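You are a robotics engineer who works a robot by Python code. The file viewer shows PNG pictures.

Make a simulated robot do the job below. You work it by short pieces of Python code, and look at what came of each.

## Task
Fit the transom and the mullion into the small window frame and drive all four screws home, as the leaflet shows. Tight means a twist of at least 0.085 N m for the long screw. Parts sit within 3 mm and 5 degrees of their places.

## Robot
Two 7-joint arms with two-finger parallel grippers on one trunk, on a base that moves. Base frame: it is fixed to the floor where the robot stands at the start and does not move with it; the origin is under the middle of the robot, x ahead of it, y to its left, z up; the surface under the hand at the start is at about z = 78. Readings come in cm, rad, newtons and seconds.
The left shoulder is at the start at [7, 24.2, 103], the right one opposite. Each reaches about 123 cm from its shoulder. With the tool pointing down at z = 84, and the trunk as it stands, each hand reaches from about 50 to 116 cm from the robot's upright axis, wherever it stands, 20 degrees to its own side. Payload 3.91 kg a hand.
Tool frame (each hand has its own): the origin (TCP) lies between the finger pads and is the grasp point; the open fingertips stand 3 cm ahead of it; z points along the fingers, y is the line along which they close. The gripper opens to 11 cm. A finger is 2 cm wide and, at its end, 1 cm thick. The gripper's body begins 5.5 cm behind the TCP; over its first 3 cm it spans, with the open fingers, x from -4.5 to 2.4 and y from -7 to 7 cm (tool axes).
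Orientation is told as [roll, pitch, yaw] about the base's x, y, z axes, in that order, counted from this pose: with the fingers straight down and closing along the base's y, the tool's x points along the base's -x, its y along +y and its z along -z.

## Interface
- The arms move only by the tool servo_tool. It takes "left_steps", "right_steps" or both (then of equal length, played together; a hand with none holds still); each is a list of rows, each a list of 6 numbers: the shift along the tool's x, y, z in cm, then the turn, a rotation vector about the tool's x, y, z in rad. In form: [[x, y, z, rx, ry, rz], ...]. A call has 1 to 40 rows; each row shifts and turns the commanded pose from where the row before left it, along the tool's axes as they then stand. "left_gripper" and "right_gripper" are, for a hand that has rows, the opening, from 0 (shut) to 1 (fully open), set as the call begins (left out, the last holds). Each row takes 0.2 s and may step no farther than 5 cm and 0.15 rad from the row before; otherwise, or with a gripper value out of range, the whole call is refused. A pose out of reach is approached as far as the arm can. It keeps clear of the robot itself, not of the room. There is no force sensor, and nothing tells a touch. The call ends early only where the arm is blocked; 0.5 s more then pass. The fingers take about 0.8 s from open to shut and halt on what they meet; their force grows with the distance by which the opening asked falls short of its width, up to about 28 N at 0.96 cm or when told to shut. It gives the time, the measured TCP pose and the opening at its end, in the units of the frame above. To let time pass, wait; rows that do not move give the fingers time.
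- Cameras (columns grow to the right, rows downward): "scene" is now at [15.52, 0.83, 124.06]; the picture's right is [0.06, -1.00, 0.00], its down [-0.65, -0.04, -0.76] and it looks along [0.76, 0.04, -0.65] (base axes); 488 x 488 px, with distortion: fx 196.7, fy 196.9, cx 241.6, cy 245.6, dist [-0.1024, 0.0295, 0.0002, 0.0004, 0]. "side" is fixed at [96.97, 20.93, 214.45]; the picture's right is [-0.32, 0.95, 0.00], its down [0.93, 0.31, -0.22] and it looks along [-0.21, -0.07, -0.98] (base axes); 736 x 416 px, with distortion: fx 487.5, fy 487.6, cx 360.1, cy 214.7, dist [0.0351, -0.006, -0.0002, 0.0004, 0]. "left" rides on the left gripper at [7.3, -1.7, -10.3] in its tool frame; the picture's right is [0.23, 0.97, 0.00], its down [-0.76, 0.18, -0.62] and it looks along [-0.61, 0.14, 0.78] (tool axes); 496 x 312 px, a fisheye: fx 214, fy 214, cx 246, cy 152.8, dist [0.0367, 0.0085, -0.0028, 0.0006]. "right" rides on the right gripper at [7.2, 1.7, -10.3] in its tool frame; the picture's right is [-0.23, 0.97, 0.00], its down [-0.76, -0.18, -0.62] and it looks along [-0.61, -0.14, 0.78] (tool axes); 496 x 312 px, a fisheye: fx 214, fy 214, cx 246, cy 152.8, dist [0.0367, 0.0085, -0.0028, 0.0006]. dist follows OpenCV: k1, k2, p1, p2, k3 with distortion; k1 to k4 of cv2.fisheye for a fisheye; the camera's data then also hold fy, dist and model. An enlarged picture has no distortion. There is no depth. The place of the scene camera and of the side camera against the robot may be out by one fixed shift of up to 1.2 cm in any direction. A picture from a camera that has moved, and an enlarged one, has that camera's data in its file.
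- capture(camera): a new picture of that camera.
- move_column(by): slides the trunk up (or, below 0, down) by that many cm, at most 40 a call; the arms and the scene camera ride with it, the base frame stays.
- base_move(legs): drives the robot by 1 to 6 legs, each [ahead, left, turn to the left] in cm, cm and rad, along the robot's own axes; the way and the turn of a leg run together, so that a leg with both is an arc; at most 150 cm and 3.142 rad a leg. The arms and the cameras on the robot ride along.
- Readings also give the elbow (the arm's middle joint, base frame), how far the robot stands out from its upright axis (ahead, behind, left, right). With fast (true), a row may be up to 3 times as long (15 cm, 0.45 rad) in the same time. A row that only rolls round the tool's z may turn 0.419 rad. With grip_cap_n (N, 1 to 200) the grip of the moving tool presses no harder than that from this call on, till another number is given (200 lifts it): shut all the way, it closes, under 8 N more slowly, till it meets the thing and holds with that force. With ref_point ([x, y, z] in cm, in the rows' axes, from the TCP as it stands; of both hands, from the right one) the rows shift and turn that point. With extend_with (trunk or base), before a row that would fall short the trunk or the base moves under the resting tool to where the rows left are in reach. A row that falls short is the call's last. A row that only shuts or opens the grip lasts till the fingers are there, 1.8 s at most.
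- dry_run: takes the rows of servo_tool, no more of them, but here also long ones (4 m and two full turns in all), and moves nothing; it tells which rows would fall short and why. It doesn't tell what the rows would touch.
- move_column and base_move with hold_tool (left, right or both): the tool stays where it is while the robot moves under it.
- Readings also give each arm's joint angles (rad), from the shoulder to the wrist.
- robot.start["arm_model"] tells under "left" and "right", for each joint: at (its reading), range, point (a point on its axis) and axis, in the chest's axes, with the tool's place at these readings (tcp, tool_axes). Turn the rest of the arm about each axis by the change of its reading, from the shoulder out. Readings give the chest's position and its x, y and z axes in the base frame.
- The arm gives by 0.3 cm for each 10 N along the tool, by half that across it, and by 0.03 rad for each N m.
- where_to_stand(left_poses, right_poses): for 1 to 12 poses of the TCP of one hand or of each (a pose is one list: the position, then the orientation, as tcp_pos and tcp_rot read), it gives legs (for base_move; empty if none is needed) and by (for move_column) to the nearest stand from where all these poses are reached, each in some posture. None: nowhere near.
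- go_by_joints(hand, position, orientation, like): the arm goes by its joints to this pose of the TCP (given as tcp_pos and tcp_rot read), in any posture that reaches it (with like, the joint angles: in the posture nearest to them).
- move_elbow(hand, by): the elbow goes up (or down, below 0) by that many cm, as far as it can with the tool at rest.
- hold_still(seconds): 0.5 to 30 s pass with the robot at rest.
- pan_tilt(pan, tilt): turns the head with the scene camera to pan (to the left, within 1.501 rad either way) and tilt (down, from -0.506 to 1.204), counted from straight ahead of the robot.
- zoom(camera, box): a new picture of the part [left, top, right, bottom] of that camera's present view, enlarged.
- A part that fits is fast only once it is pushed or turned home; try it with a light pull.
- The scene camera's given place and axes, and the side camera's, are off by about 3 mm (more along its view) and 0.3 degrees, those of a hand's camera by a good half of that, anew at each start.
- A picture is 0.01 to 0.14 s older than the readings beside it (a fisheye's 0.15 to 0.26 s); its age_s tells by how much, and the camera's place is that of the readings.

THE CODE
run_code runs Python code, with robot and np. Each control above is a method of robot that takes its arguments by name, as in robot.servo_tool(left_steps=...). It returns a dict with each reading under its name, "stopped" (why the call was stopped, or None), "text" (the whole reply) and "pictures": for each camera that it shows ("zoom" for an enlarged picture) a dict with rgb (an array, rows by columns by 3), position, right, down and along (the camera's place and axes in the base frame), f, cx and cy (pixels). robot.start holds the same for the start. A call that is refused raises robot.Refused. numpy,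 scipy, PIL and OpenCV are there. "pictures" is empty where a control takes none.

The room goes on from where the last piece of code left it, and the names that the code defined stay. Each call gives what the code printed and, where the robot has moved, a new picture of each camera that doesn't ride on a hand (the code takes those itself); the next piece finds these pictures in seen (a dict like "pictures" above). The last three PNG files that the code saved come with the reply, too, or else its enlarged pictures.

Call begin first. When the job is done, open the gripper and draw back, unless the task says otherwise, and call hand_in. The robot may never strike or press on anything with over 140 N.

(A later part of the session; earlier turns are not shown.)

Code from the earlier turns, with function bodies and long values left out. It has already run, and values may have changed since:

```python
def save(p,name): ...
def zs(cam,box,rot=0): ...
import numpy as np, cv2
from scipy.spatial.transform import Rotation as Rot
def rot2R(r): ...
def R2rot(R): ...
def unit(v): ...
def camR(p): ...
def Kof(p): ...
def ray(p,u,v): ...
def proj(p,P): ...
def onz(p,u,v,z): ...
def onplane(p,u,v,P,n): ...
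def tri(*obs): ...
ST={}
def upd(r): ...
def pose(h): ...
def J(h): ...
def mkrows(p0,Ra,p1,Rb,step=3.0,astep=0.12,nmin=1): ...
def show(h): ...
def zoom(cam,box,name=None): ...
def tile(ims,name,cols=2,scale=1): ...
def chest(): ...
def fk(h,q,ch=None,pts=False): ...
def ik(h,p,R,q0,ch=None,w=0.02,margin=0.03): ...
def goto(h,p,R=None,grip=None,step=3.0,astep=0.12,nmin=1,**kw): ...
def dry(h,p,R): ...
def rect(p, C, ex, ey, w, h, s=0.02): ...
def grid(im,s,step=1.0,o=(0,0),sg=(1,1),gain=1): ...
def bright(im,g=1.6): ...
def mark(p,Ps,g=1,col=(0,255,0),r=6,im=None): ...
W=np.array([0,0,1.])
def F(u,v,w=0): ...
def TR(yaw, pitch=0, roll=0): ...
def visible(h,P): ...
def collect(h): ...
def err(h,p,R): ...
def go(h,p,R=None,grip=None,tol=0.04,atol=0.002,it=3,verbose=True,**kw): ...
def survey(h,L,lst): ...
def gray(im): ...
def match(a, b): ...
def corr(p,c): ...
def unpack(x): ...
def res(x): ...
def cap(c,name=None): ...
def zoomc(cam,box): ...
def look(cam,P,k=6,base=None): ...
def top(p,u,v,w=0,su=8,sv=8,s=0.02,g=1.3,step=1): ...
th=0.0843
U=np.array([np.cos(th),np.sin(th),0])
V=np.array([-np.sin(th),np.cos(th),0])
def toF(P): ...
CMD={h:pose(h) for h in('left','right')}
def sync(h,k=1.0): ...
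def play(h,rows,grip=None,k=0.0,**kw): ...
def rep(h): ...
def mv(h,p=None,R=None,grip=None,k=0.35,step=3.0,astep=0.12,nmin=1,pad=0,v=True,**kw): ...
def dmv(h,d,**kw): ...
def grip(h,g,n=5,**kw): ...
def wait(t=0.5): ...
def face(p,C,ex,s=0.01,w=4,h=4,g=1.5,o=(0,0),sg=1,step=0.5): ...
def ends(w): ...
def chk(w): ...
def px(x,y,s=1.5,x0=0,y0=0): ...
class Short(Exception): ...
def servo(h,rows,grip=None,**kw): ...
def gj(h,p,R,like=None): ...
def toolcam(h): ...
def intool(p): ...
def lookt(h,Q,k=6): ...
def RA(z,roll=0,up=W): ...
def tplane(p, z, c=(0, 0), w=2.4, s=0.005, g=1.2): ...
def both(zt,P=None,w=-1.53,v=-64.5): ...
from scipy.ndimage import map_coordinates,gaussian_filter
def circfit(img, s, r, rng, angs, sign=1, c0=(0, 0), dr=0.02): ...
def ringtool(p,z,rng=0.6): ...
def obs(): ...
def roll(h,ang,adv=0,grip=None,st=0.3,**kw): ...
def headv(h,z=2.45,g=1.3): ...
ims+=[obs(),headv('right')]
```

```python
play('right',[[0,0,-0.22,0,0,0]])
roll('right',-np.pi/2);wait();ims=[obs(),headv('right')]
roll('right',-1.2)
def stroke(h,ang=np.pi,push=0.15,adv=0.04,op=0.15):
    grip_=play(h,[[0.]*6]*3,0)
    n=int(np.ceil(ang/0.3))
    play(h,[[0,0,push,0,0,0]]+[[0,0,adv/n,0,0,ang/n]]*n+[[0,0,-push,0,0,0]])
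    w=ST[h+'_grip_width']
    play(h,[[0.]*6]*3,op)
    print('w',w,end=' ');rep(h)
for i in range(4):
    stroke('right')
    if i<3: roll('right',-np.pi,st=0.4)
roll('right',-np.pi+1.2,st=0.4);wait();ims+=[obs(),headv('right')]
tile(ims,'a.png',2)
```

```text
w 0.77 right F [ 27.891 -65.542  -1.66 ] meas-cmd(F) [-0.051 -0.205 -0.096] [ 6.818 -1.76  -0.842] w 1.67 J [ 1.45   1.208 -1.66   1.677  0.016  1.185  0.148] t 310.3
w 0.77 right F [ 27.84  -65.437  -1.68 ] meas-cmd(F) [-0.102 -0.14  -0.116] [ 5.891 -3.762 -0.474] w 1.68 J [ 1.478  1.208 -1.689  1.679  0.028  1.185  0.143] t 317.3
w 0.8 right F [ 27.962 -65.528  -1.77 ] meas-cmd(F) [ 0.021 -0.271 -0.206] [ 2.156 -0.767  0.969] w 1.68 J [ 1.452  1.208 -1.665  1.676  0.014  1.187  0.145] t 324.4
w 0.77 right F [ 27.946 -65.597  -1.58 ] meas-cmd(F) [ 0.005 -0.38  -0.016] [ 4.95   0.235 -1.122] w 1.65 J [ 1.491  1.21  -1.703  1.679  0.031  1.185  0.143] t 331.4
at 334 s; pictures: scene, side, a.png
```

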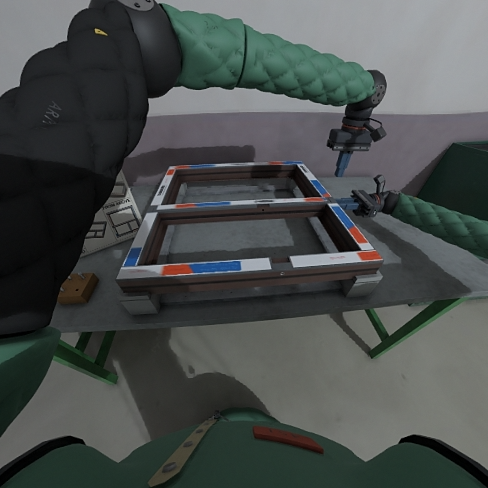

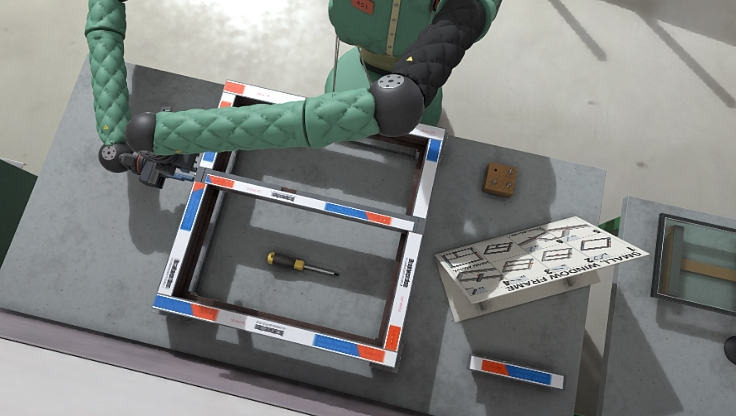

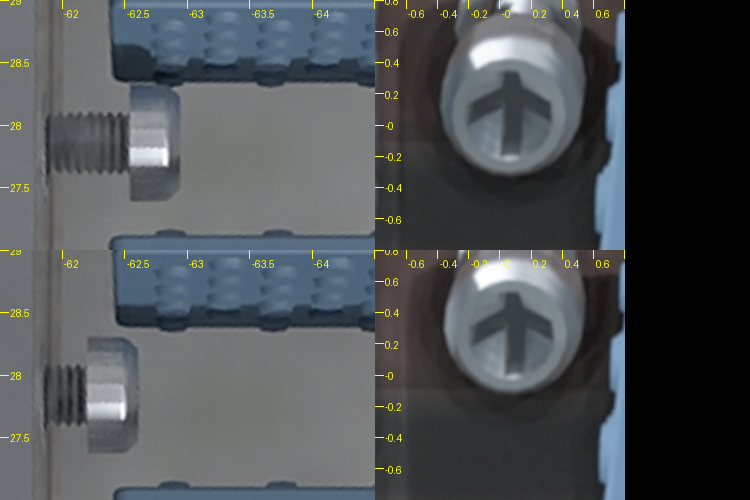

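```python
sync('right')
play('right',[[0.08,0.1,0.3,0,0,0]]);wait();ims=[obs(),headv('right',2.6)]
def stroke2(h,a0,ang,capn,push=0.0,adv=0.08,op=0.15):
    roll(h,a0,st=0.4)
    play(h,[[0.]*6]*6,0,grip_cap_n=capn)
    n=int(np.ceil(ang/0.3))
    play(h,[[0,0,adv/n,0,0,ang/n]]*n+[[0.]*6])
    w=ST[h+'_grip_width']
    play(h,[[0.]*6]*3,op)
    roll(h,-(a0+ang),st=0.4);wait()
    print('w',w,end=' ');rep(h)
stroke2('right',-1.2,np.pi-0.3,6);ims+=[obs(),headv('right',2.6)]
tile(ims,'a.png',2)
```

```text
w 0.82 right F [ 28.009 -65.09   -1.55 ] meas-cmd(F) [-0.049  0.087 -0.051] [0.511 2.694 0.003] w 1.62 J [ 1.169  1.194 -1.3    1.679 -0.124  1.185 -1.677] t 343.0
at 343 s; pictures: scene, side, a.png
```

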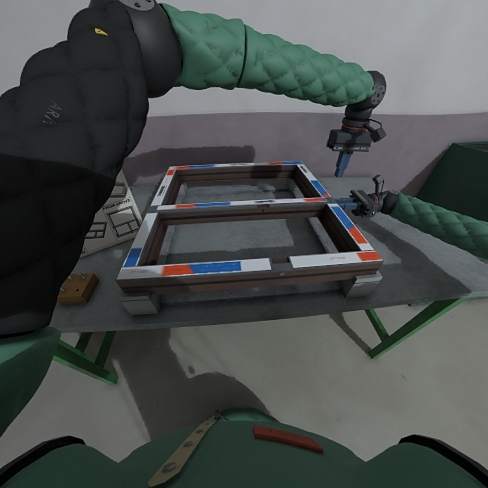

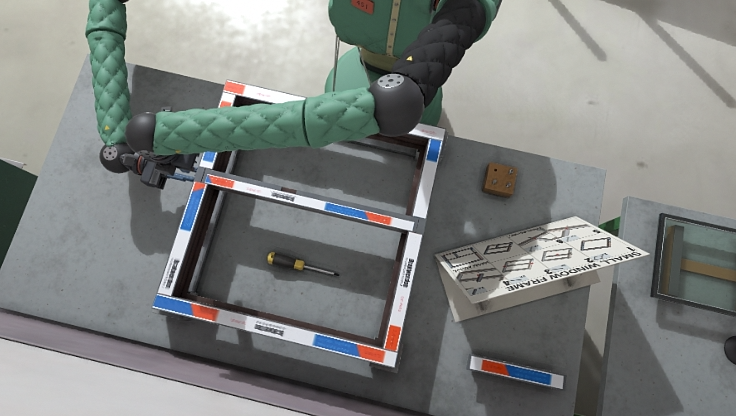

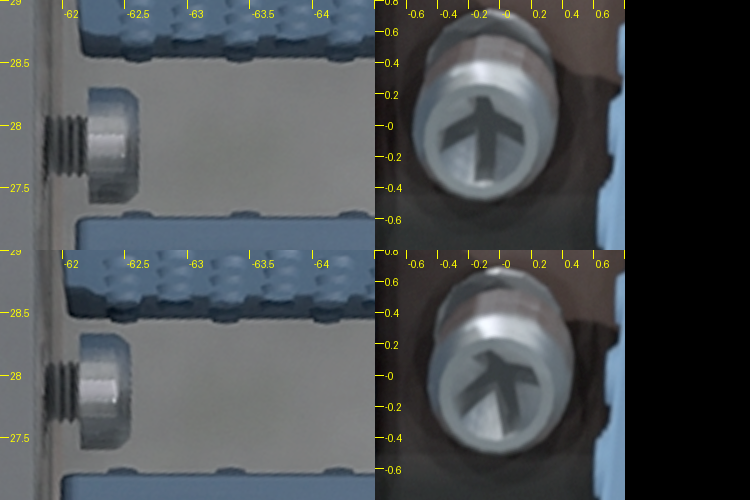

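```python
ims=[]
for i in range(5):
    stroke2('right',-1.2,np.pi-0.3,6,adv=0.02 if i<3 else 0);ims+=[obs(),headv('right',2.6)]
tile(ims,'a.png',4)
```

```text
w 0.81 right F [ 28.128 -65.11   -1.52 ] meas-cmd(F) [ 0.07   0.047 -0.021] [ 1.8   -1.364 -4.997] w 1.61 J [ 1.19   1.197 -1.323  1.679 -0.113  1.185 -1.682] t 351.3
w 0.86 right F [ 28.133 -65.171  -1.52 ] meas-cmd(F) [ 0.075 -0.033 -0.021] [-1.61   1.724 -1.002] w 1.67 J [ 1.145  1.19  -1.274  1.677 -0.138  1.187 -1.67 ] t 359.9
w 0.79 right F [ 28.098 -65.228  -1.57 ] meas-cmd(F) [ 0.04  -0.111 -0.071] [ 3.178  4.162 -0.989] w 1.62 J [ 1.166  1.192 -1.299  1.677 -0.122  1.187 -1.677] t 368.2
w 0.85 right F [ 28.007 -65.12   -1.63 ] meas-cmd(F) [-0.052 -0.003 -0.131] [ 1.122 -1.706 -3.999] w 1.68 J [ 1.117  1.187 -1.246  1.676 -0.147  1.185 -1.674] t 377.0
w 0.81 right F [ 28.102 -65.068  -1.67 ] meas-cmd(F) [ 0.043  0.05  -0.171] [ 2.807  2.635 -1.992] w 1.71 J [ 1.112  1.187 -1.236  1.676 -0.147  1.189 -1.663] t 385.4
at 385 s; pictures: scene, side, a.png
```

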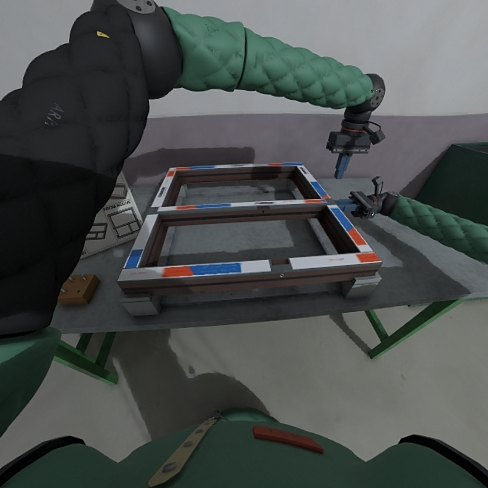

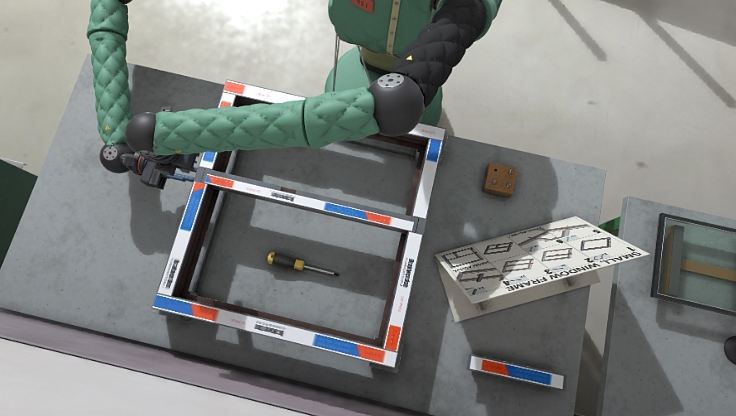

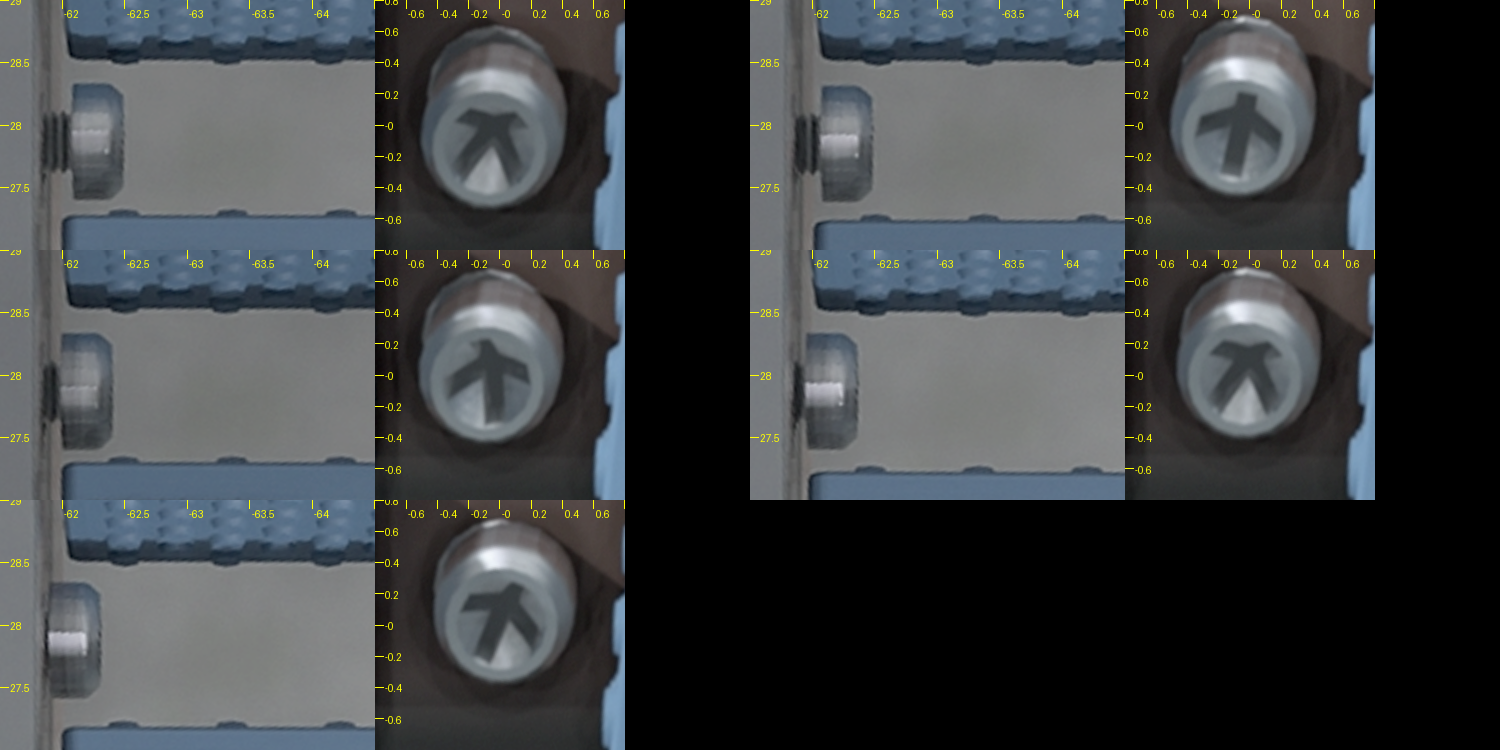

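```python
def crossfit(p,P,d,e1,rng=0.3,depth=0.24):
    d=unit(d);e1=unit(e1-np.dot(e1,d)*d);e2=np.cross(d,e1)
    g=gaussian_filter(np.log(gray(p['rgb'])+10),1.0)
    uv0=proj(p,P);Jm=np.array([(proj(p,P+0.05*e)-uv0)/0.05 for e in(e1,e2,d)])
    rs=np.array([0.08,0.12,0.16,0.20,0.24]);
    def pts(phi):
        A=[];Bq=[];Cq=[]
        for k in range(4):
            a=phi+k*np.pi/2;r_=np.array([np.cos(a),np.sin(a)]);t=np.array([-np.sin(a),np.cos(a)])
            for r in rs:
                for o in(-0.03,0.03):
                    q=r*r_+o*t;A.append([*q,depth*(1-np.linalg.norm(q)/0.29)])
            for r in rs[2:]:
                for o in(-0.095,0.095):
                    q=r*r_+o*t;Bq.append([*q,max(0,depth*(1-np.linalg.norm(q)/0.29))])
            for o in(-0.04,0.04): Bq.append([*(0.325*r_+o*t),0])
        return np.array(A)@Jm,np.array(Bq)@Jm
    c=np.zeros(2);ph=np.radians(np.arange(-45,45,5))
    for step,n in((0.025,int(rng/0.025)),(0.008,4)):
        X,Y=np.meshgrid(c[0]+np.arange(-n,n+1)*step,c[1]+np.arange(-n,n+1)*step);o=uv0+X[...,None]*Jm[0]+Y[...,None]*Jm[1]
        best=(-9,)
        for f in ph:
            A,Bq=pts(f)
            sa=map_coordinates(g,[o[...,1:2]+A[:,1],o[...,0:1]+A[:,0]],order=1,mode='nearest');sb=map_coordinates(g,[o[...,1:2]+Bq[:,1],o[...,0:1]+Bq[:,0]],order=1,mode='nearest')
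            ma=sa.mean(-1)
            sc=np.clip(sb-ma[...,None],-0.5,0.35).mean(-1)-1.0*sa.std(-1)
            k=np.unravel_index(sc.argmax(),sc.shape)
            if sc[k]>best[0]: best=(sc[k],X[k],Y[k],f)
        c=np.array(best[1:3]);ph=best[3]+np.radians(np.arange(-5,5.1,1))
    return c,np.degrees(best[3]),best[0],P+c[0]*e1+c[1]*e2
EX,EY,EZ=np.eye(3)
def crosst(h,z):
    p=lookt(h,[0,0,z]);c,a,sc,Q=crossfit(intool(p),np.array([0,0,z]),EZ,EX)
    return c,a,sc,tplane(p,z,w=1.6,s=0.0064,g=1.3)
c,a,sc,im=crosst('right',2.7);print(c,a,sc)
ims=[]
play('right',[[0.03,0.03,0.06,0,0,0]])
for capn in(10,10,10,14):
    stroke2('right',-0.6,1.2,capn,adv=0.0);c,a,sc,im=crosst('right',2.7);print(capn,c,a,sc);ims+=[obs(),im]
tile(ims,'a.png',4)
```

```text
[-0.042 -0.017] 27.0 0.26511833
w 0.76 right F [ 28.023 -65.041  -1.58 ] meas-cmd(F) [-0.065  0.016 -0.111] [1.717 2.69  1.006] w 1.64 J [ 1.143  1.19  -1.264  1.677 -0.138  1.189 -1.662] t 392.2
10 [-0.083 -0.067] 7.0 0.26415545
w 0.73 right F [ 28.149 -65.102  -1.54 ] meas-cmd(F) [ 0.061 -0.044 -0.071] [ 2.936  2.977 -0.991] w 1.69 J [ 1.152  1.19  -1.276  1.679 -0.131  1.185 -1.667] t 398.5
10 [-0.058 -0.058] -27.999999999999996 0.2369241
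w 0.83 right F [ 28.054 -64.923  -1.5  ] meas-cmd(F) [-0.035  0.134 -0.031] [ 1.988 -1.249 -1.997] w 1.66 J [ 1.14   1.189 -1.262  1.679 -0.138  1.185 -1.669] t 404.8
10 [-0.133 -0.009] -16.0 0.23460054
w 0.76 right F [ 28.079 -64.976  -1.57 ] meas-cmd(F) [-0.009  0.082 -0.101] [ 3.721 -1.175 -1.993] w 1.63 J [ 1.141  1.189 -1.265  1.677 -0.134  1.185 -1.67 ] t 411.3
14 [-0.1   -0.042] 13.0 0.26898605
at 411 s; pictures: scene, side, a.png
```

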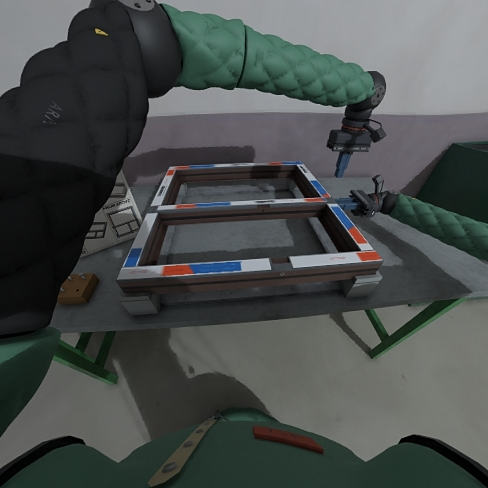

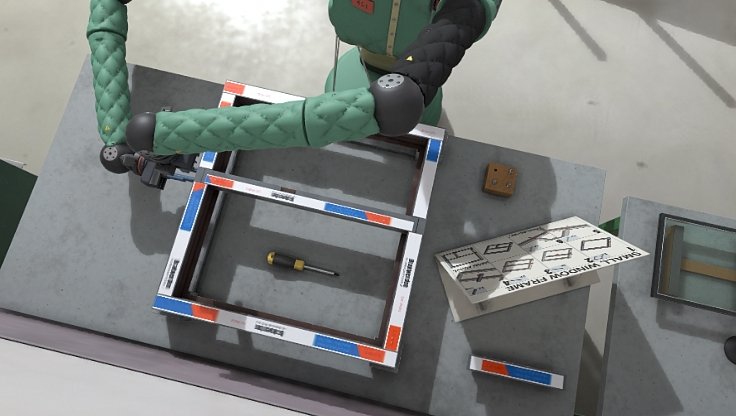

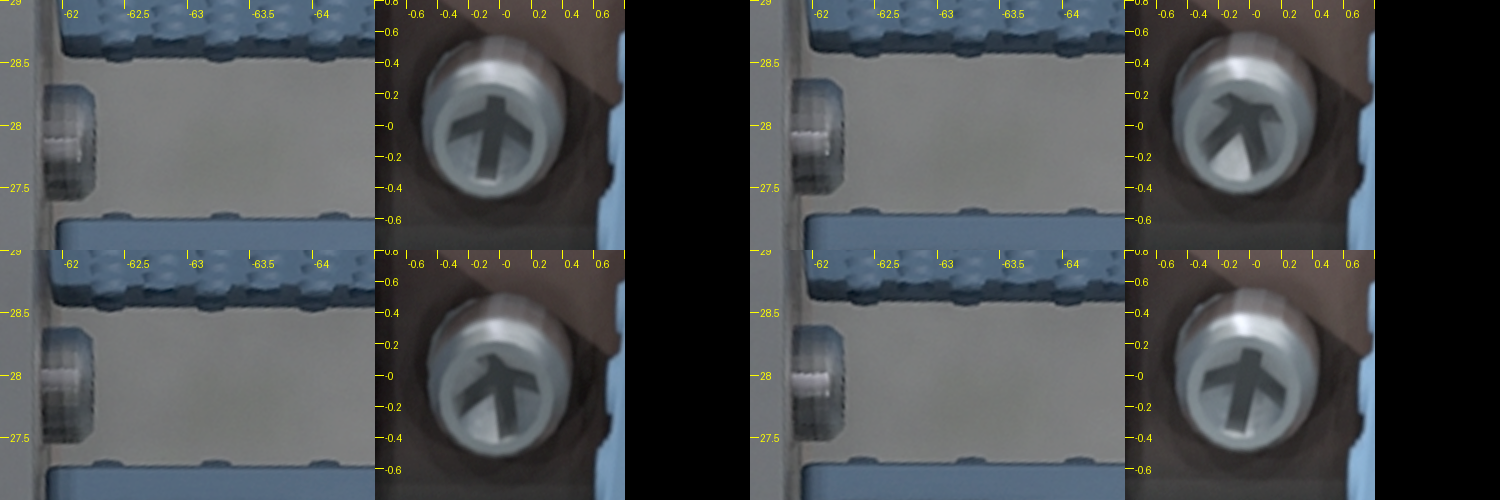

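```python
ims=[]
for capn in(14,14,18,18,22,22):
    stroke2('right',-0.5,1.0,capn,adv=0.0);c,a,sc,im=crosst('right',2.7);print(capn,c,a,sc);ims+=[im]
tile(ims+[obs()],'a.png',4)
```

```text
w 0.75 right F [ 28.068 -64.985  -1.59 ] meas-cmd(F) [-0.02   0.073 -0.121] [ 4.077  3.363 -1.988] w 1.68 J [ 1.131  1.189 -1.255  1.677 -0.14   1.187 -1.663] t 417.5
14 [-0.067  0.025] 16.0 0.25939095
w 0.76 right F [ 28.084 -65.036  -1.52 ] meas-cmd(F) [-0.004  0.021 -0.051] [2.052 1.418 0.006] w 1.66 J [ 1.161  1.192 -1.285  1.679 -0.127  1.183 -1.669] t 423.9
14 [-0.058 -0.075] 18.999999999999996 0.25760528
w 0.77 right F [ 28.126 -65.02   -1.45 ] meas-cmd(F) [0.038 0.038 0.019] [ 3.286  1.407 -1.991] w 1.71 J [ 1.164  1.194 -1.285  1.682 -0.127  1.183 -1.665] t 430.0
18 [-0.083  0.   ] 20.0 0.25792253
w 0.76 right F [ 28.221 -65.078  -1.47 ] meas-cmd(F) [ 0.133 -0.02  -0.001] [ 0.031 -2.077 -2.002] w 1.67 J [ 1.171  1.194 -1.292  1.679 -0.127  1.183 -1.669] t 436.4
18 [-0.117 -0.058] 20.0 0.25714725
w 0.77 right F [ 28.151 -64.961  -1.5  ] meas-cmd(F) [ 0.063  0.096 -0.031] [2.588 2.208 4.008] w 1.66 J [ 1.127  1.187 -1.248  1.677 -0.143  1.19  -1.66 ] t 442.8
22 [-0.1    0.008] 23.0 0.26254535
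w 0.76 right F [ 28.085 -65.026  -1.51 ] meas-cmd(F) [-0.003  0.031 -0.041] [ 0.288  1.227 -4.998] w 1.69 J [ 1.155  1.194 -1.274  1.682 -0.133  1.18  -1.662] t 449.0
22 [-0.058  0.   ] 23.0 0.25720018
at 449 s; pictures: scene, side, a.png
```

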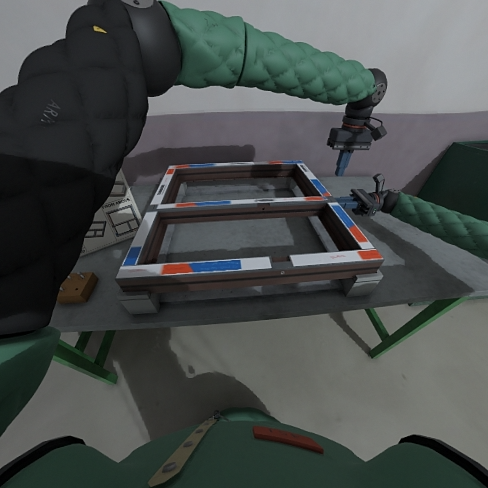

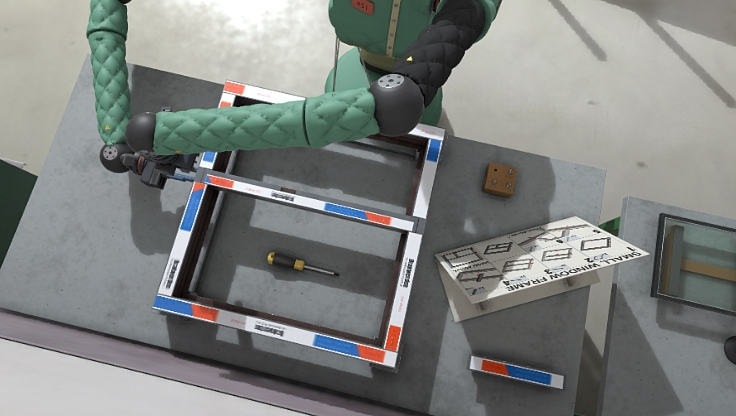

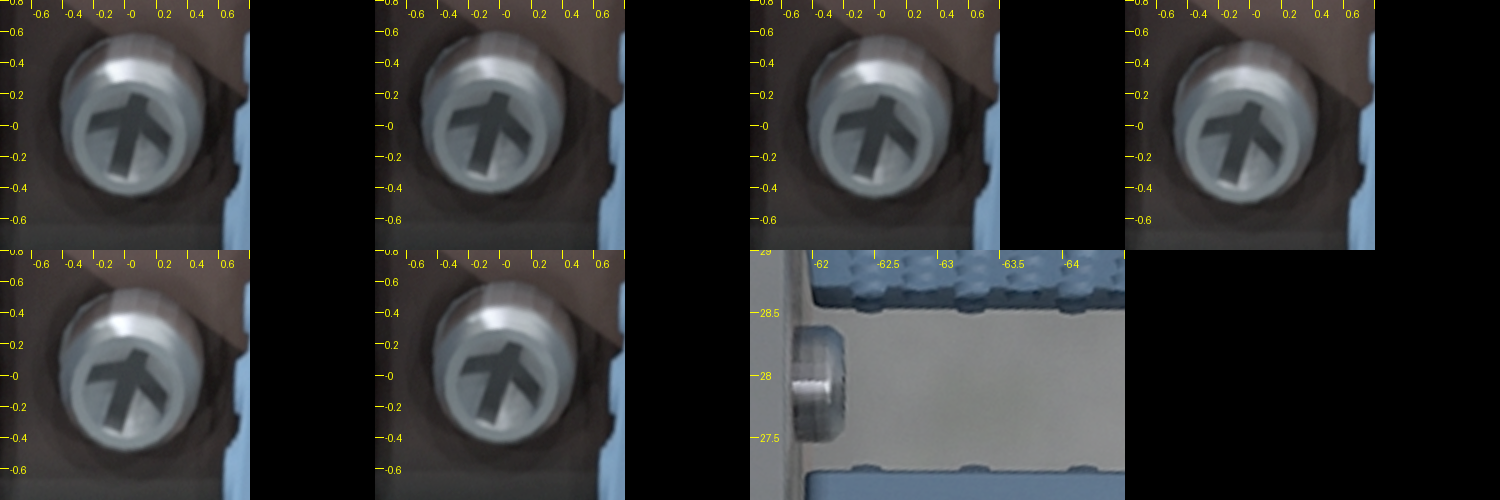

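```python
for capn in(200,200):
    stroke2('right',-0.4,0.8,capn,adv=0.0);c,a,sc,im=crosst('right',2.7);print(capn,c,a,sc)
dmv('right',(0,-8,0),k=0.5)
mv('right',F(27.9,-76,12),RA(V))
mv('left',F(25,-35,18),TR(th))
mv('right',F(20,-75,16),TR(th-np.pi/2))
b=cap('side');ims=[top(look('side',F(u,v),6,b),u,v,0,7,7,0.02) for u,v in[(1,-1),(62,-1),(62,-61),(28,-2),(28,-60)]]
tile(ims,'a.png',5)
print(ST['trunk travel left (down, up)'],ST['robot x, y, heading'])
```

```text
w 0.74 right F [ 28.171 -64.963  -1.55 ] meas-cmd(F) [ 0.083  0.094 -0.081] [ 0.327  1.25  -3.998] w 1.65 J [ 1.147  1.192 -1.269  1.681 -0.136  1.182 -1.667] t 454.3
200 [-0.075 -0.017] 39.0 0.23615277
w 0.74 right F [ 28.077 -65.005  -1.62 ] meas-cmd(F) [-0.011  0.052 -0.151] [ 1.182 -2.761  1.   ] w 1.69 J [ 1.168  1.194 -1.29   1.681 -0.127  1.187 -1.669] t 459.6
200 [-0.075  0.033] -37.0 0.23905051
right F [ 28.033 -73.     -1.59 ] meas-cmd(F) [-0.055  0.057 -0.121] [0.395 0.161 1.001] w 1.69 J [ 1.147  1.227 -1.262  1.562 -0.122  1.339 -1.681] t 460.6
right F [ 27.865 -75.946  11.95 ] meas-cmd(F) [-0.035  0.054 -0.05 ] [ 0.055 -0.196 -2.504] w 1.69 J [ 1.26   1.255 -1.157  1.557 -0.127  1.379 -1.459] t 462.0
left F [ 25.075 -34.856  17.85 ] meas-cmd(F) [ 0.075  0.144 -0.15 ] [0.999 2.    0.699] w 0.0 J [ 2.222  0.379 -1.88   1.766  2.147 -1.428  1.335] t 464.4
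right F [ 20.024 -75.033  16.01 ] meas-cmd(F) [ 0.024 -0.033  0.01 ] [-0.009 -4.    -4.504] w 1.69 J [ 1.723  1.215 -1.29   1.899 -1.384  1.944 -0.923] t 467.6
[-47.5, 46.5] [0.06, -0.28, -0.003]
at 468 s; pictures: scene, side, a.png
```

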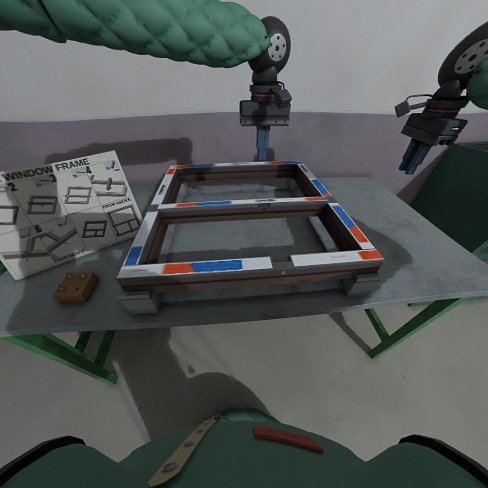

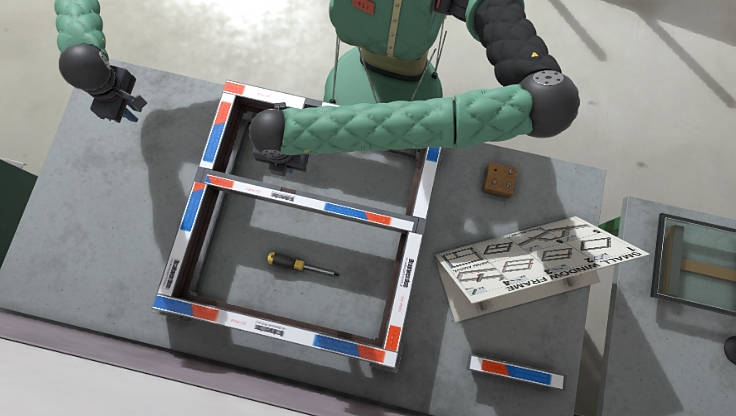

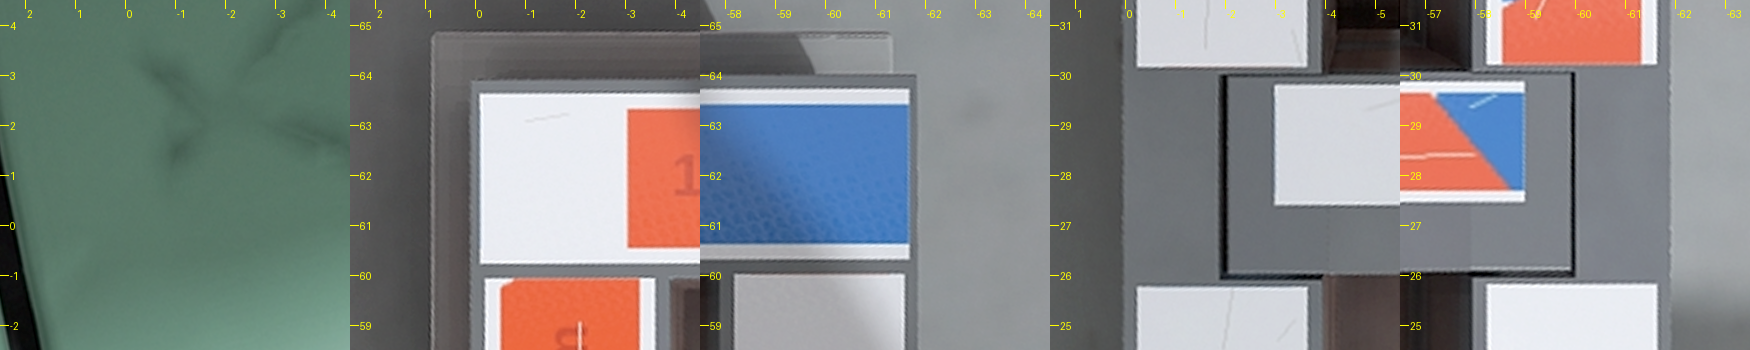

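```python
mv('left',F(14,0,14),TR(th),grip=0.2)
r=upd(robot.move_elbow(hand='left',by=-12));show('left')
mv('left',F(9.02,17.03,4),TR(th))
mv('left',F(9.02,17.03,-3.8),TR(th),step=2);wait()
c,a,sc,im=crosst('left',3.5);print(c,a,sc);tile([im],'a.png',1)
```

```text
left F [14.084  0.164 13.82 ] meas-cmd(F) [ 0.084  0.164 -0.18 ] [-2.001 -1.999 -1.302] w 2.2 J [ 2.375  1.098 -2.007  2.255  2.016 -1.583  1.166] t 470.7
left [ 54.55  28.31 104.86] [0.002 0.001 0.085] w 2.2 J [ 1.834  1.127 -1.377  2.255  1.932 -1.824  1.271] elb [ 32.05  71.5  110.43]
left F [ 9.069 17.177  3.87 ] meas-cmd(F) [ 0.049  0.147 -0.13 ] [ 1.001  0.999 -1.3  ] w 2.2 J [ 1.67   1.552 -1.393  2.36   1.766 -1.759  0.911] t 474.9
left F [ 8.874 17.003 -3.92 ] meas-cmd(F) [-0.146 -0.027 -0.12 ] [-0.  -2.  -0.3] w 2.2 J [ 1.546  1.576 -1.459  2.388  1.63  -1.628  0.897] t 476.3
[-0.125  0.017] -1.0 0.14655453
at 477 s; pictures: scene, side, a.png
```

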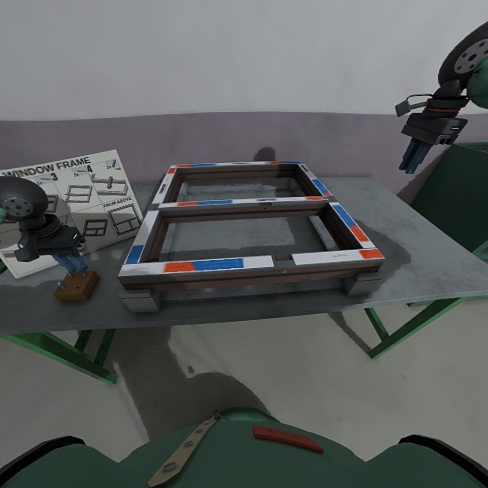

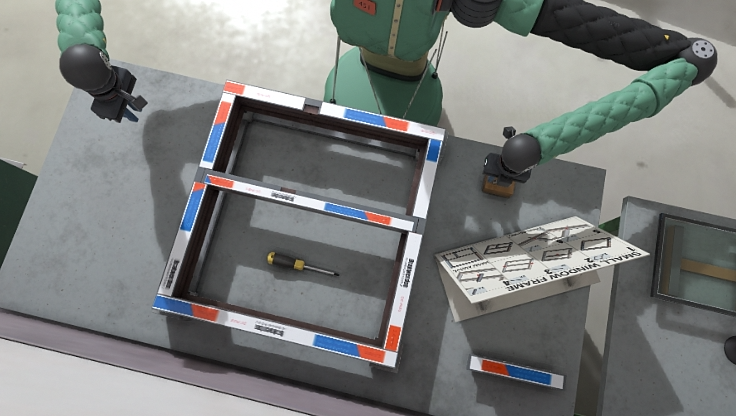

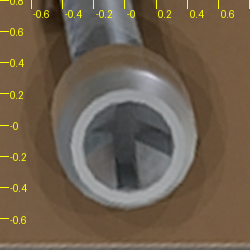

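```python
dmv('left',(0.1,0,-1.1),step=0.5);wait()
def slip(capn,n,st=0.15):
    z0=pose('left')[0][2];c0=CMD['left'][0].copy()
    play('left',[[0.]*6]*7,0,grip_cap_n=capn);out=[]
    for i in range(n):
        play('left',[[0,0,st,0,0,0]]);wait()
        mvd=z0-pose('left')[0][2];out.append((round((i+1)*st,2),round(mvd,2)))
        if mvd>0.9:break
    print(capn,[(a,float(b),round(float(a-b),2)) for a,b in out],ST['left_grip_width'])
    lag=out[-1][0]-out[-1][1]
    play('left',[[0,0,-lag,0,0,0]]);wait()
    play('left',[[0.]*6]*4,0.2);mv('left',c0,k=0,step=0.5);wait()
slip(10,10)
slip(20,13)
c,a,sc,im=crosst('left',2.4);print(c,a,sc);tile([im],'a.png',1)
```

```text
left F [ 9.006 17.022 -4.94 ] meas-cmd(F) [-0.063  0.001  0.002] [ 2.    -1.3   -0.192] w 2.2 J [ 1.531  1.576 -1.468  2.388  1.611 -1.609  0.897] t 477.7
10 [(0.15, 0.04, 0.11), (0.3, 0.06, 0.24), (0.45, 0.27, 0.18), (0.6, 0.35, 0.25), (0.75, 0.58, 0.17), (0.9, 0.64, 0.26), (1.05, 0.81, 0.24), (1.2, 0.96, 0.24)] 0.85
left F [ 9.077 17.156 -4.88 ] meas-cmd(F) [0.008 0.136 0.062] [0.998 5.7   0.803] w 2.25 J [ 1.522  1.574 -1.459  2.384  1.616 -1.613  0.895] t 491.5
20 [(0.15, 0.01, 0.14), (0.3, 0.01, 0.29), (0.45, 0.02, 0.43), (0.6, 0.29, 0.31), (0.75, 0.31, 0.44), (0.9, 0.42, 0.48), (1.05, 0.69, 0.36), (1.2, 0.87, 0.33), (1.35, 0.93, 0.42)] 0.81
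left F [ 8.981 17.084 -4.93 ] meas-cmd(F) [-0.088  0.064  0.012] [-1.001  1.699  1.805] w 2.21 J [ 1.511  1.578 -1.449  2.386  1.613 -1.609  0.895] t 506.2
[0.117 0.05 ] -1.0 0.18797098
at 507 s; pictures: scene, side, a.png
```

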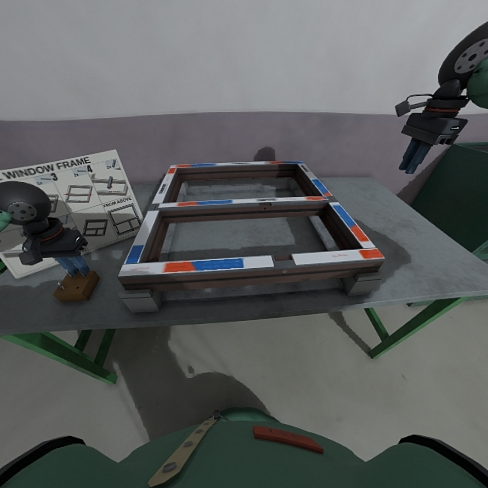

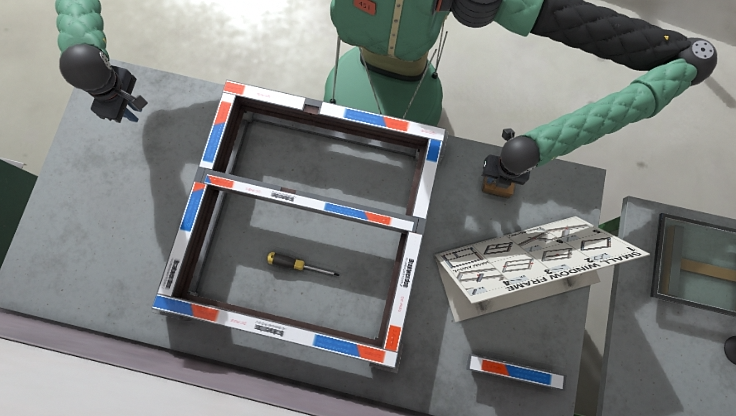

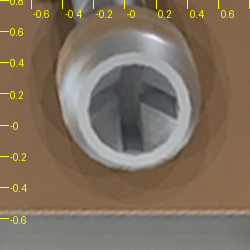

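```python
play('left',[[0.]*6],None,grip_cap_n=200)
mv('left',F(9,17,14),TR(th))
mv('left',F(14,8,20),TR(th))
b=cap('side');DS=look('side',F(44,-30,-11.2),3.5,b)
mv('right',F(40,-45,12),TR(th-np.pi/2),grip=0.5)
mv('right',F(44,-35,0),TR(th-np.pi/2));wait()
DR=look('right',F(44,-32,-11.2),2.2)
tile([top(DS,44,-30,-11.15,7,24,0.02),top(DR,44,-30,-11.15,7,24,0.02)],'a.png',1)
```

```text
left F [ 9.014 17.121 14.02 ] meas-cmd(F) [0.014 0.121 0.02 ] [-1.001  0.999  1.7  ] w 2.21 J [ 1.693  1.487 -1.194  2.29   1.918 -1.927  0.953] t 508.9
left F [13.985  8.01  20.12 ] meas-cmd(F) [-0.015  0.01   0.12 ] [-0.001  1.     1.7  ] w 2.21 J [ 1.744  1.218 -1.154  2.182  1.974 -1.993  1.15 ] t 510.2
right F [ 40.026 -44.97   11.81 ] meas-cmd(F) [ 0.026  0.03  -0.19 ] [-2.004  2.998  2.493] w 5.47 J [ 1.737  0.616 -1.447  1.559 -1.44   1.787 -0.691] t 514.0
right F [ 43.996 -34.809   0.02 ] meas-cmd(F) [-0.004  0.191  0.02 ] [-2.004  2.998  2.493] w 5.47 J [ 1.613  0.454 -1.497  1.47  -1.546  1.662 -0.639] t 515.8
at 516 s; pictures: scene, side, a.png
```

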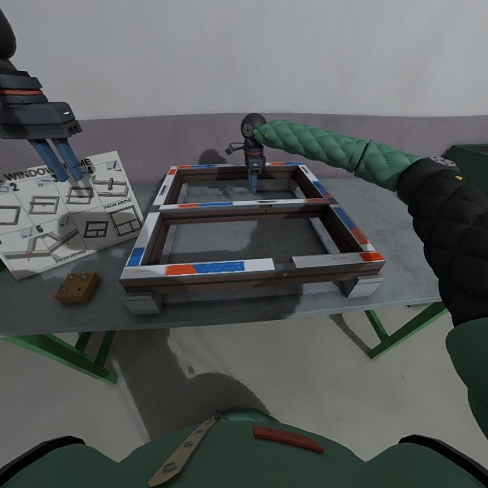

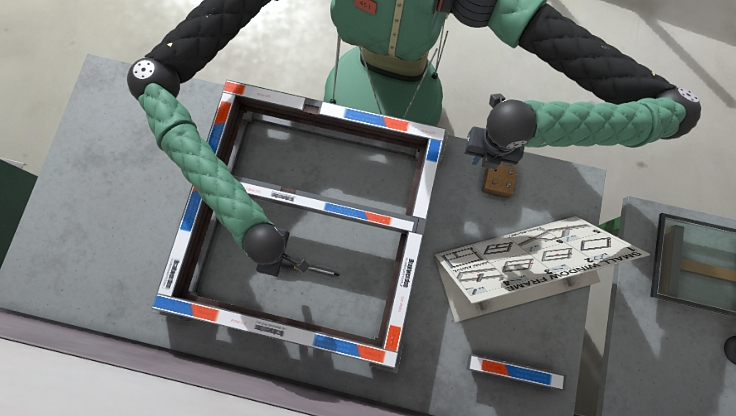

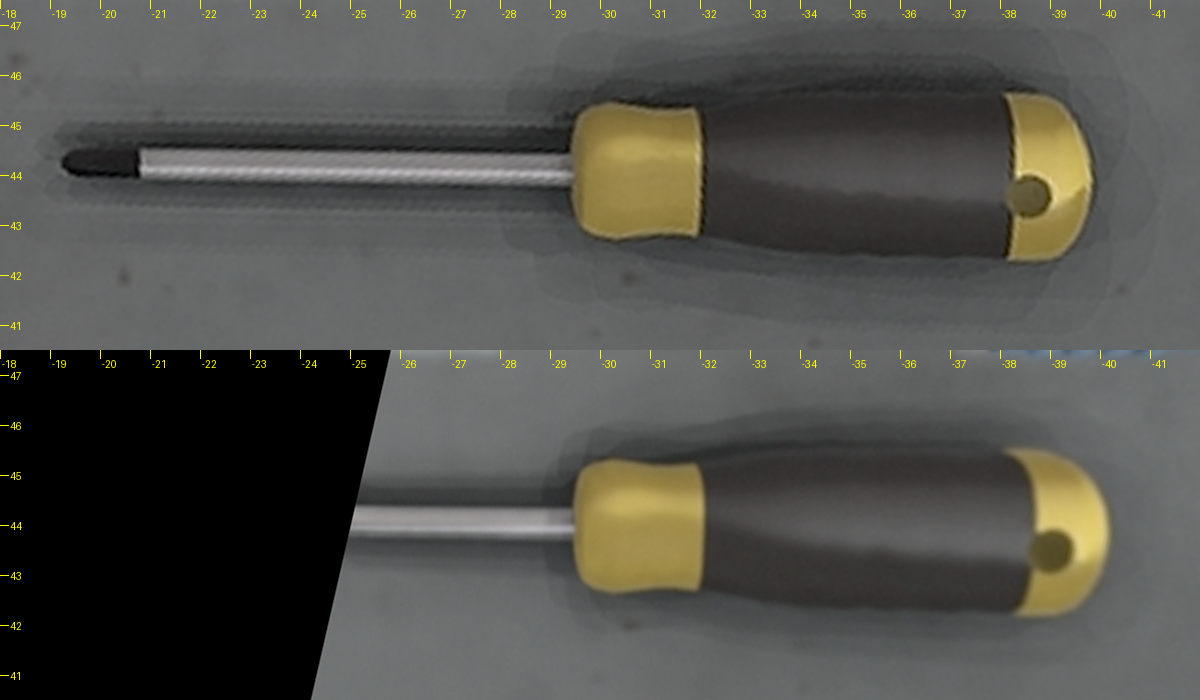

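```python
RD=TR(th-np.pi/2-0.0146)
mv('right',F(44.0,-35.4,-5),RD)
mv('right',F(44.0,-35.4,-8.55),RD,k=0,step=1);wait()
def slip(h,capn,n,st=0.15,op=0.45,mx=0.7):
    z0=pose(h)[0][2];c0=CMD[h][0].copy()
    play(h,[[0.]*6]*8,0,grip_cap_n=capn);out=[]
    for i in range(n):
        play(h,[[0,0,st,0,0,0]]);wait()
        mvd=z0-pose(h)[0][2];out.append((round((i+1)*st,2),round(mvd,2)))
        if mvd>mx:break
    print(capn,[(a,float(b),round(float(a-b),2)) for a,b in out],ST[h+'_grip_width'])
    lag=out[-1][0]-out[-1][1]
    play(h,[[0,0,-lag,0,0,0]]);wait()
    play(h,[[0.]*6]*4,op);mv(h,c0,k=0,step=0.5);wait()
slip('right',10,8);slip('right',20,10)
mv('right',F(44.0,-35.4,-9.35),RD,k=0,step=1);wait()
grip('right',0,8,grip_cap_n=200)
dmv('right',(0,0,20),step=2,k=0.3)
```

```text
right F [ 44.111 -35.461  -4.98 ] meas-cmd(F) [ 0.111 -0.061  0.02 ] [0.027 2.    2.096] w 5.47 J [ 1.571  0.464 -1.517  1.478 -1.581  1.621 -0.627] t 517.2
right F [ 44.215 -35.299  -8.7  ] meas-cmd(F) [ 0.215  0.101 -0.15 ] [-1.973  2.027  2.094] w 5.47 J [ 1.536  0.463 -1.534  1.478 -1.609  1.587 -0.628] t 518.4
10 [(0.15, -0.02, 0.17), (0.3, -0.02, 0.32), (0.45, 0.0, 0.45), (0.6, 0.15, 0.45), (0.75, 0.27, 0.48), (0.9, 0.28, 0.62), (1.05, 0.62, 0.43), (1.2, 0.66, 0.54)] 3.18
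right F [ 44.049 -35.485  -8.67 ] meas-cmd(F) [ 0.049 -0.085 -0.12 ] [ 3.016  0.95  -3.902] w 4.97 J [ 1.534  0.468 -1.529  1.484 -1.611  1.581 -0.621] t 533.7
20 [(0.15, -0.02, 0.17), (0.3, -0.02, 0.32), (0.45, -0.02, 0.47), (0.6, -0.02, 0.62), (0.75, -0.01, 0.76), (0.9, 0.1, 0.8), (1.05, 0.12, 0.93), (1.2, 0.35, 0.85), (1.35, 0.36, 0.99), (1.5, 0.39, 1.11)] 3.14
right F [ 44.121 -35.341  -8.6  ] meas-cmd(F) [ 0.121  0.059 -0.05 ] [-1.     0.017 -3.904] w 4.96 J [ 1.534  0.464 -1.531  1.482 -1.613  1.587 -0.621] t 548.6
right F [ 43.939 -35.366  -9.42 ] meas-cmd(F) [-0.061  0.034 -0.07 ] [-1.     0.017 -3.904] w 4.96 J [ 1.527  0.466 -1.532  1.482 -1.62   1.58  -0.621] t 549.7
right width 3.27
right F [ 44.201 -35.348  10.57 ] meas-cmd(F) [ 0.201  0.052 -0.08 ] [ 1.033  1.983 -3.903] w 3.27 J [ 1.719  0.438 -1.443  1.419 -1.466  1.772 -0.637] t 554.6
at 555 s; pictures: scene, side
```

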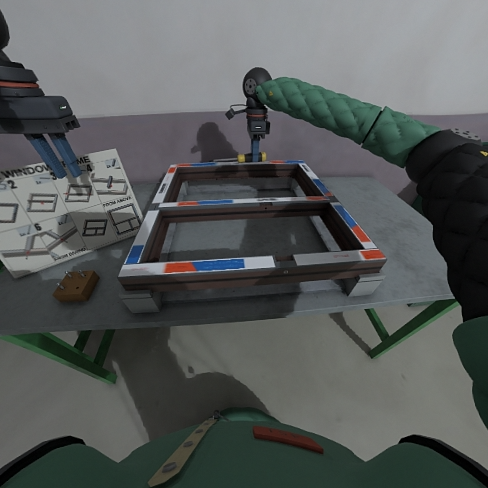

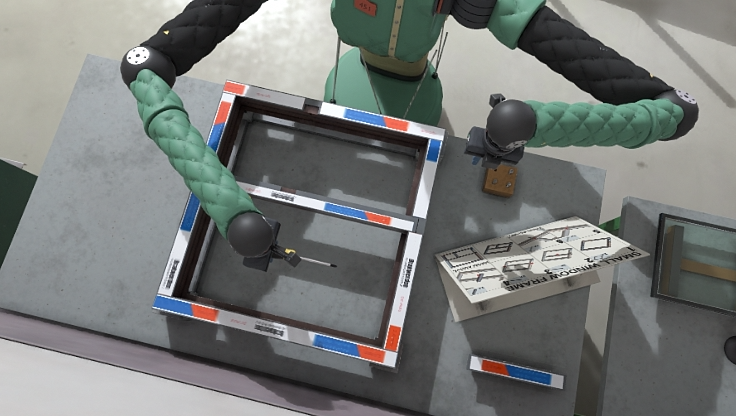

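```python
HRt=F(28.02,-61.88,-1.53);HEAD=HRt-V*0.41
DT={'right':dict(tip=np.array([16.2,0,1.9]),d=np.array([1.,0,0]))}
def drvpose(h,tipw,dw,phi=0,up=W):
    # tool pose that puts the driver's tip at tipw, along dw; phi = roll about dw from the upright tool
    t=DT[h];d=unit(t['d']);e=unit(-EZ+d*d[2]);A=np.array([d,e,np.cross(d,e)]).T
    dw=unit(dw);ew=unit(up-dw*np.dot(up,dw));Bm=np.array([dw,ew,np.cross(dw,ew)]).T
    R=Rot.from_rotvec(dw*phi).as_matrix()@Bm@A.T
    return tipw-R@t['tip'],R
p,R=drvpose('right',HEAD-V*2,V);print(toF(p))
mv('right',p+W*10,R);mv('right',p,R,step=2)
mv('left',F(20,-30,16),TR(th),grip=0)
mv('left',F(30,-57,12),TR(th));wait()
def axview(p,P,d,L=6,h=2,s=0.008,g=1.3,step=0.5):
    d=unit(d);n=unit(np.cross(d,P-p['position']))
    if n[2]<-0.5 or (abs(n[2])<=0.5 and np.dot(n,U+V*0.5)<0): n=-n
    return grid(rect(p,P,d,-n,L,h,s),s,step,(0,0),(1,-1),g),n
ims=[]
for c in('left','side','scene'):
    q=look(c,HEAD-V*3,5);im,n=axview(q,HEAD-V*4,V,11,3);ims.append(im);print(c,np.array([U,V,W])@n)
tile(ims,'a.png',1)
```

```text
[ 28.02 -80.49   0.37]
right F [ 27.93  -80.518  10.34 ] meas-cmd(F) [-0.09  -0.028 -0.03 ] [4.    1.001 0.498] w 3.27 J [ 1.717  1.164 -1.415  1.689 -1.477  1.845 -1.112] t 558.9
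right F [ 27.852 -80.491   0.23 ] meas-cmd(F) [-0.168 -0.001 -0.14 ] [4.    1.001 0.498] w 3.27 J [ 1.593  1.199 -1.452  1.74  -1.539  1.702 -1.11 ] t 560.4
left F [ 19.927 -29.864  16.07 ] meas-cmd(F) [-0.073  0.136  0.07 ] [0.999 1.001 1.699] w 0.02 J [ 1.848  0.515 -1.417  1.948  1.897 -1.742  1.564] t 563.5
left F [ 30.024 -56.921  12.17 ] meas-cmd(F) [0.024 0.079 0.17 ] [2.997 3.003 1.695] w 0.02 J [ 1.806  0.002 -1.494  1.326  1.775 -1.695  1.431] t 566.1
left [0.974 0.    0.226]
side [ 0.976 -0.    -0.216]
scene [0.531 0.    0.847]
at 567 s; pictures: scene, side, a.png
```

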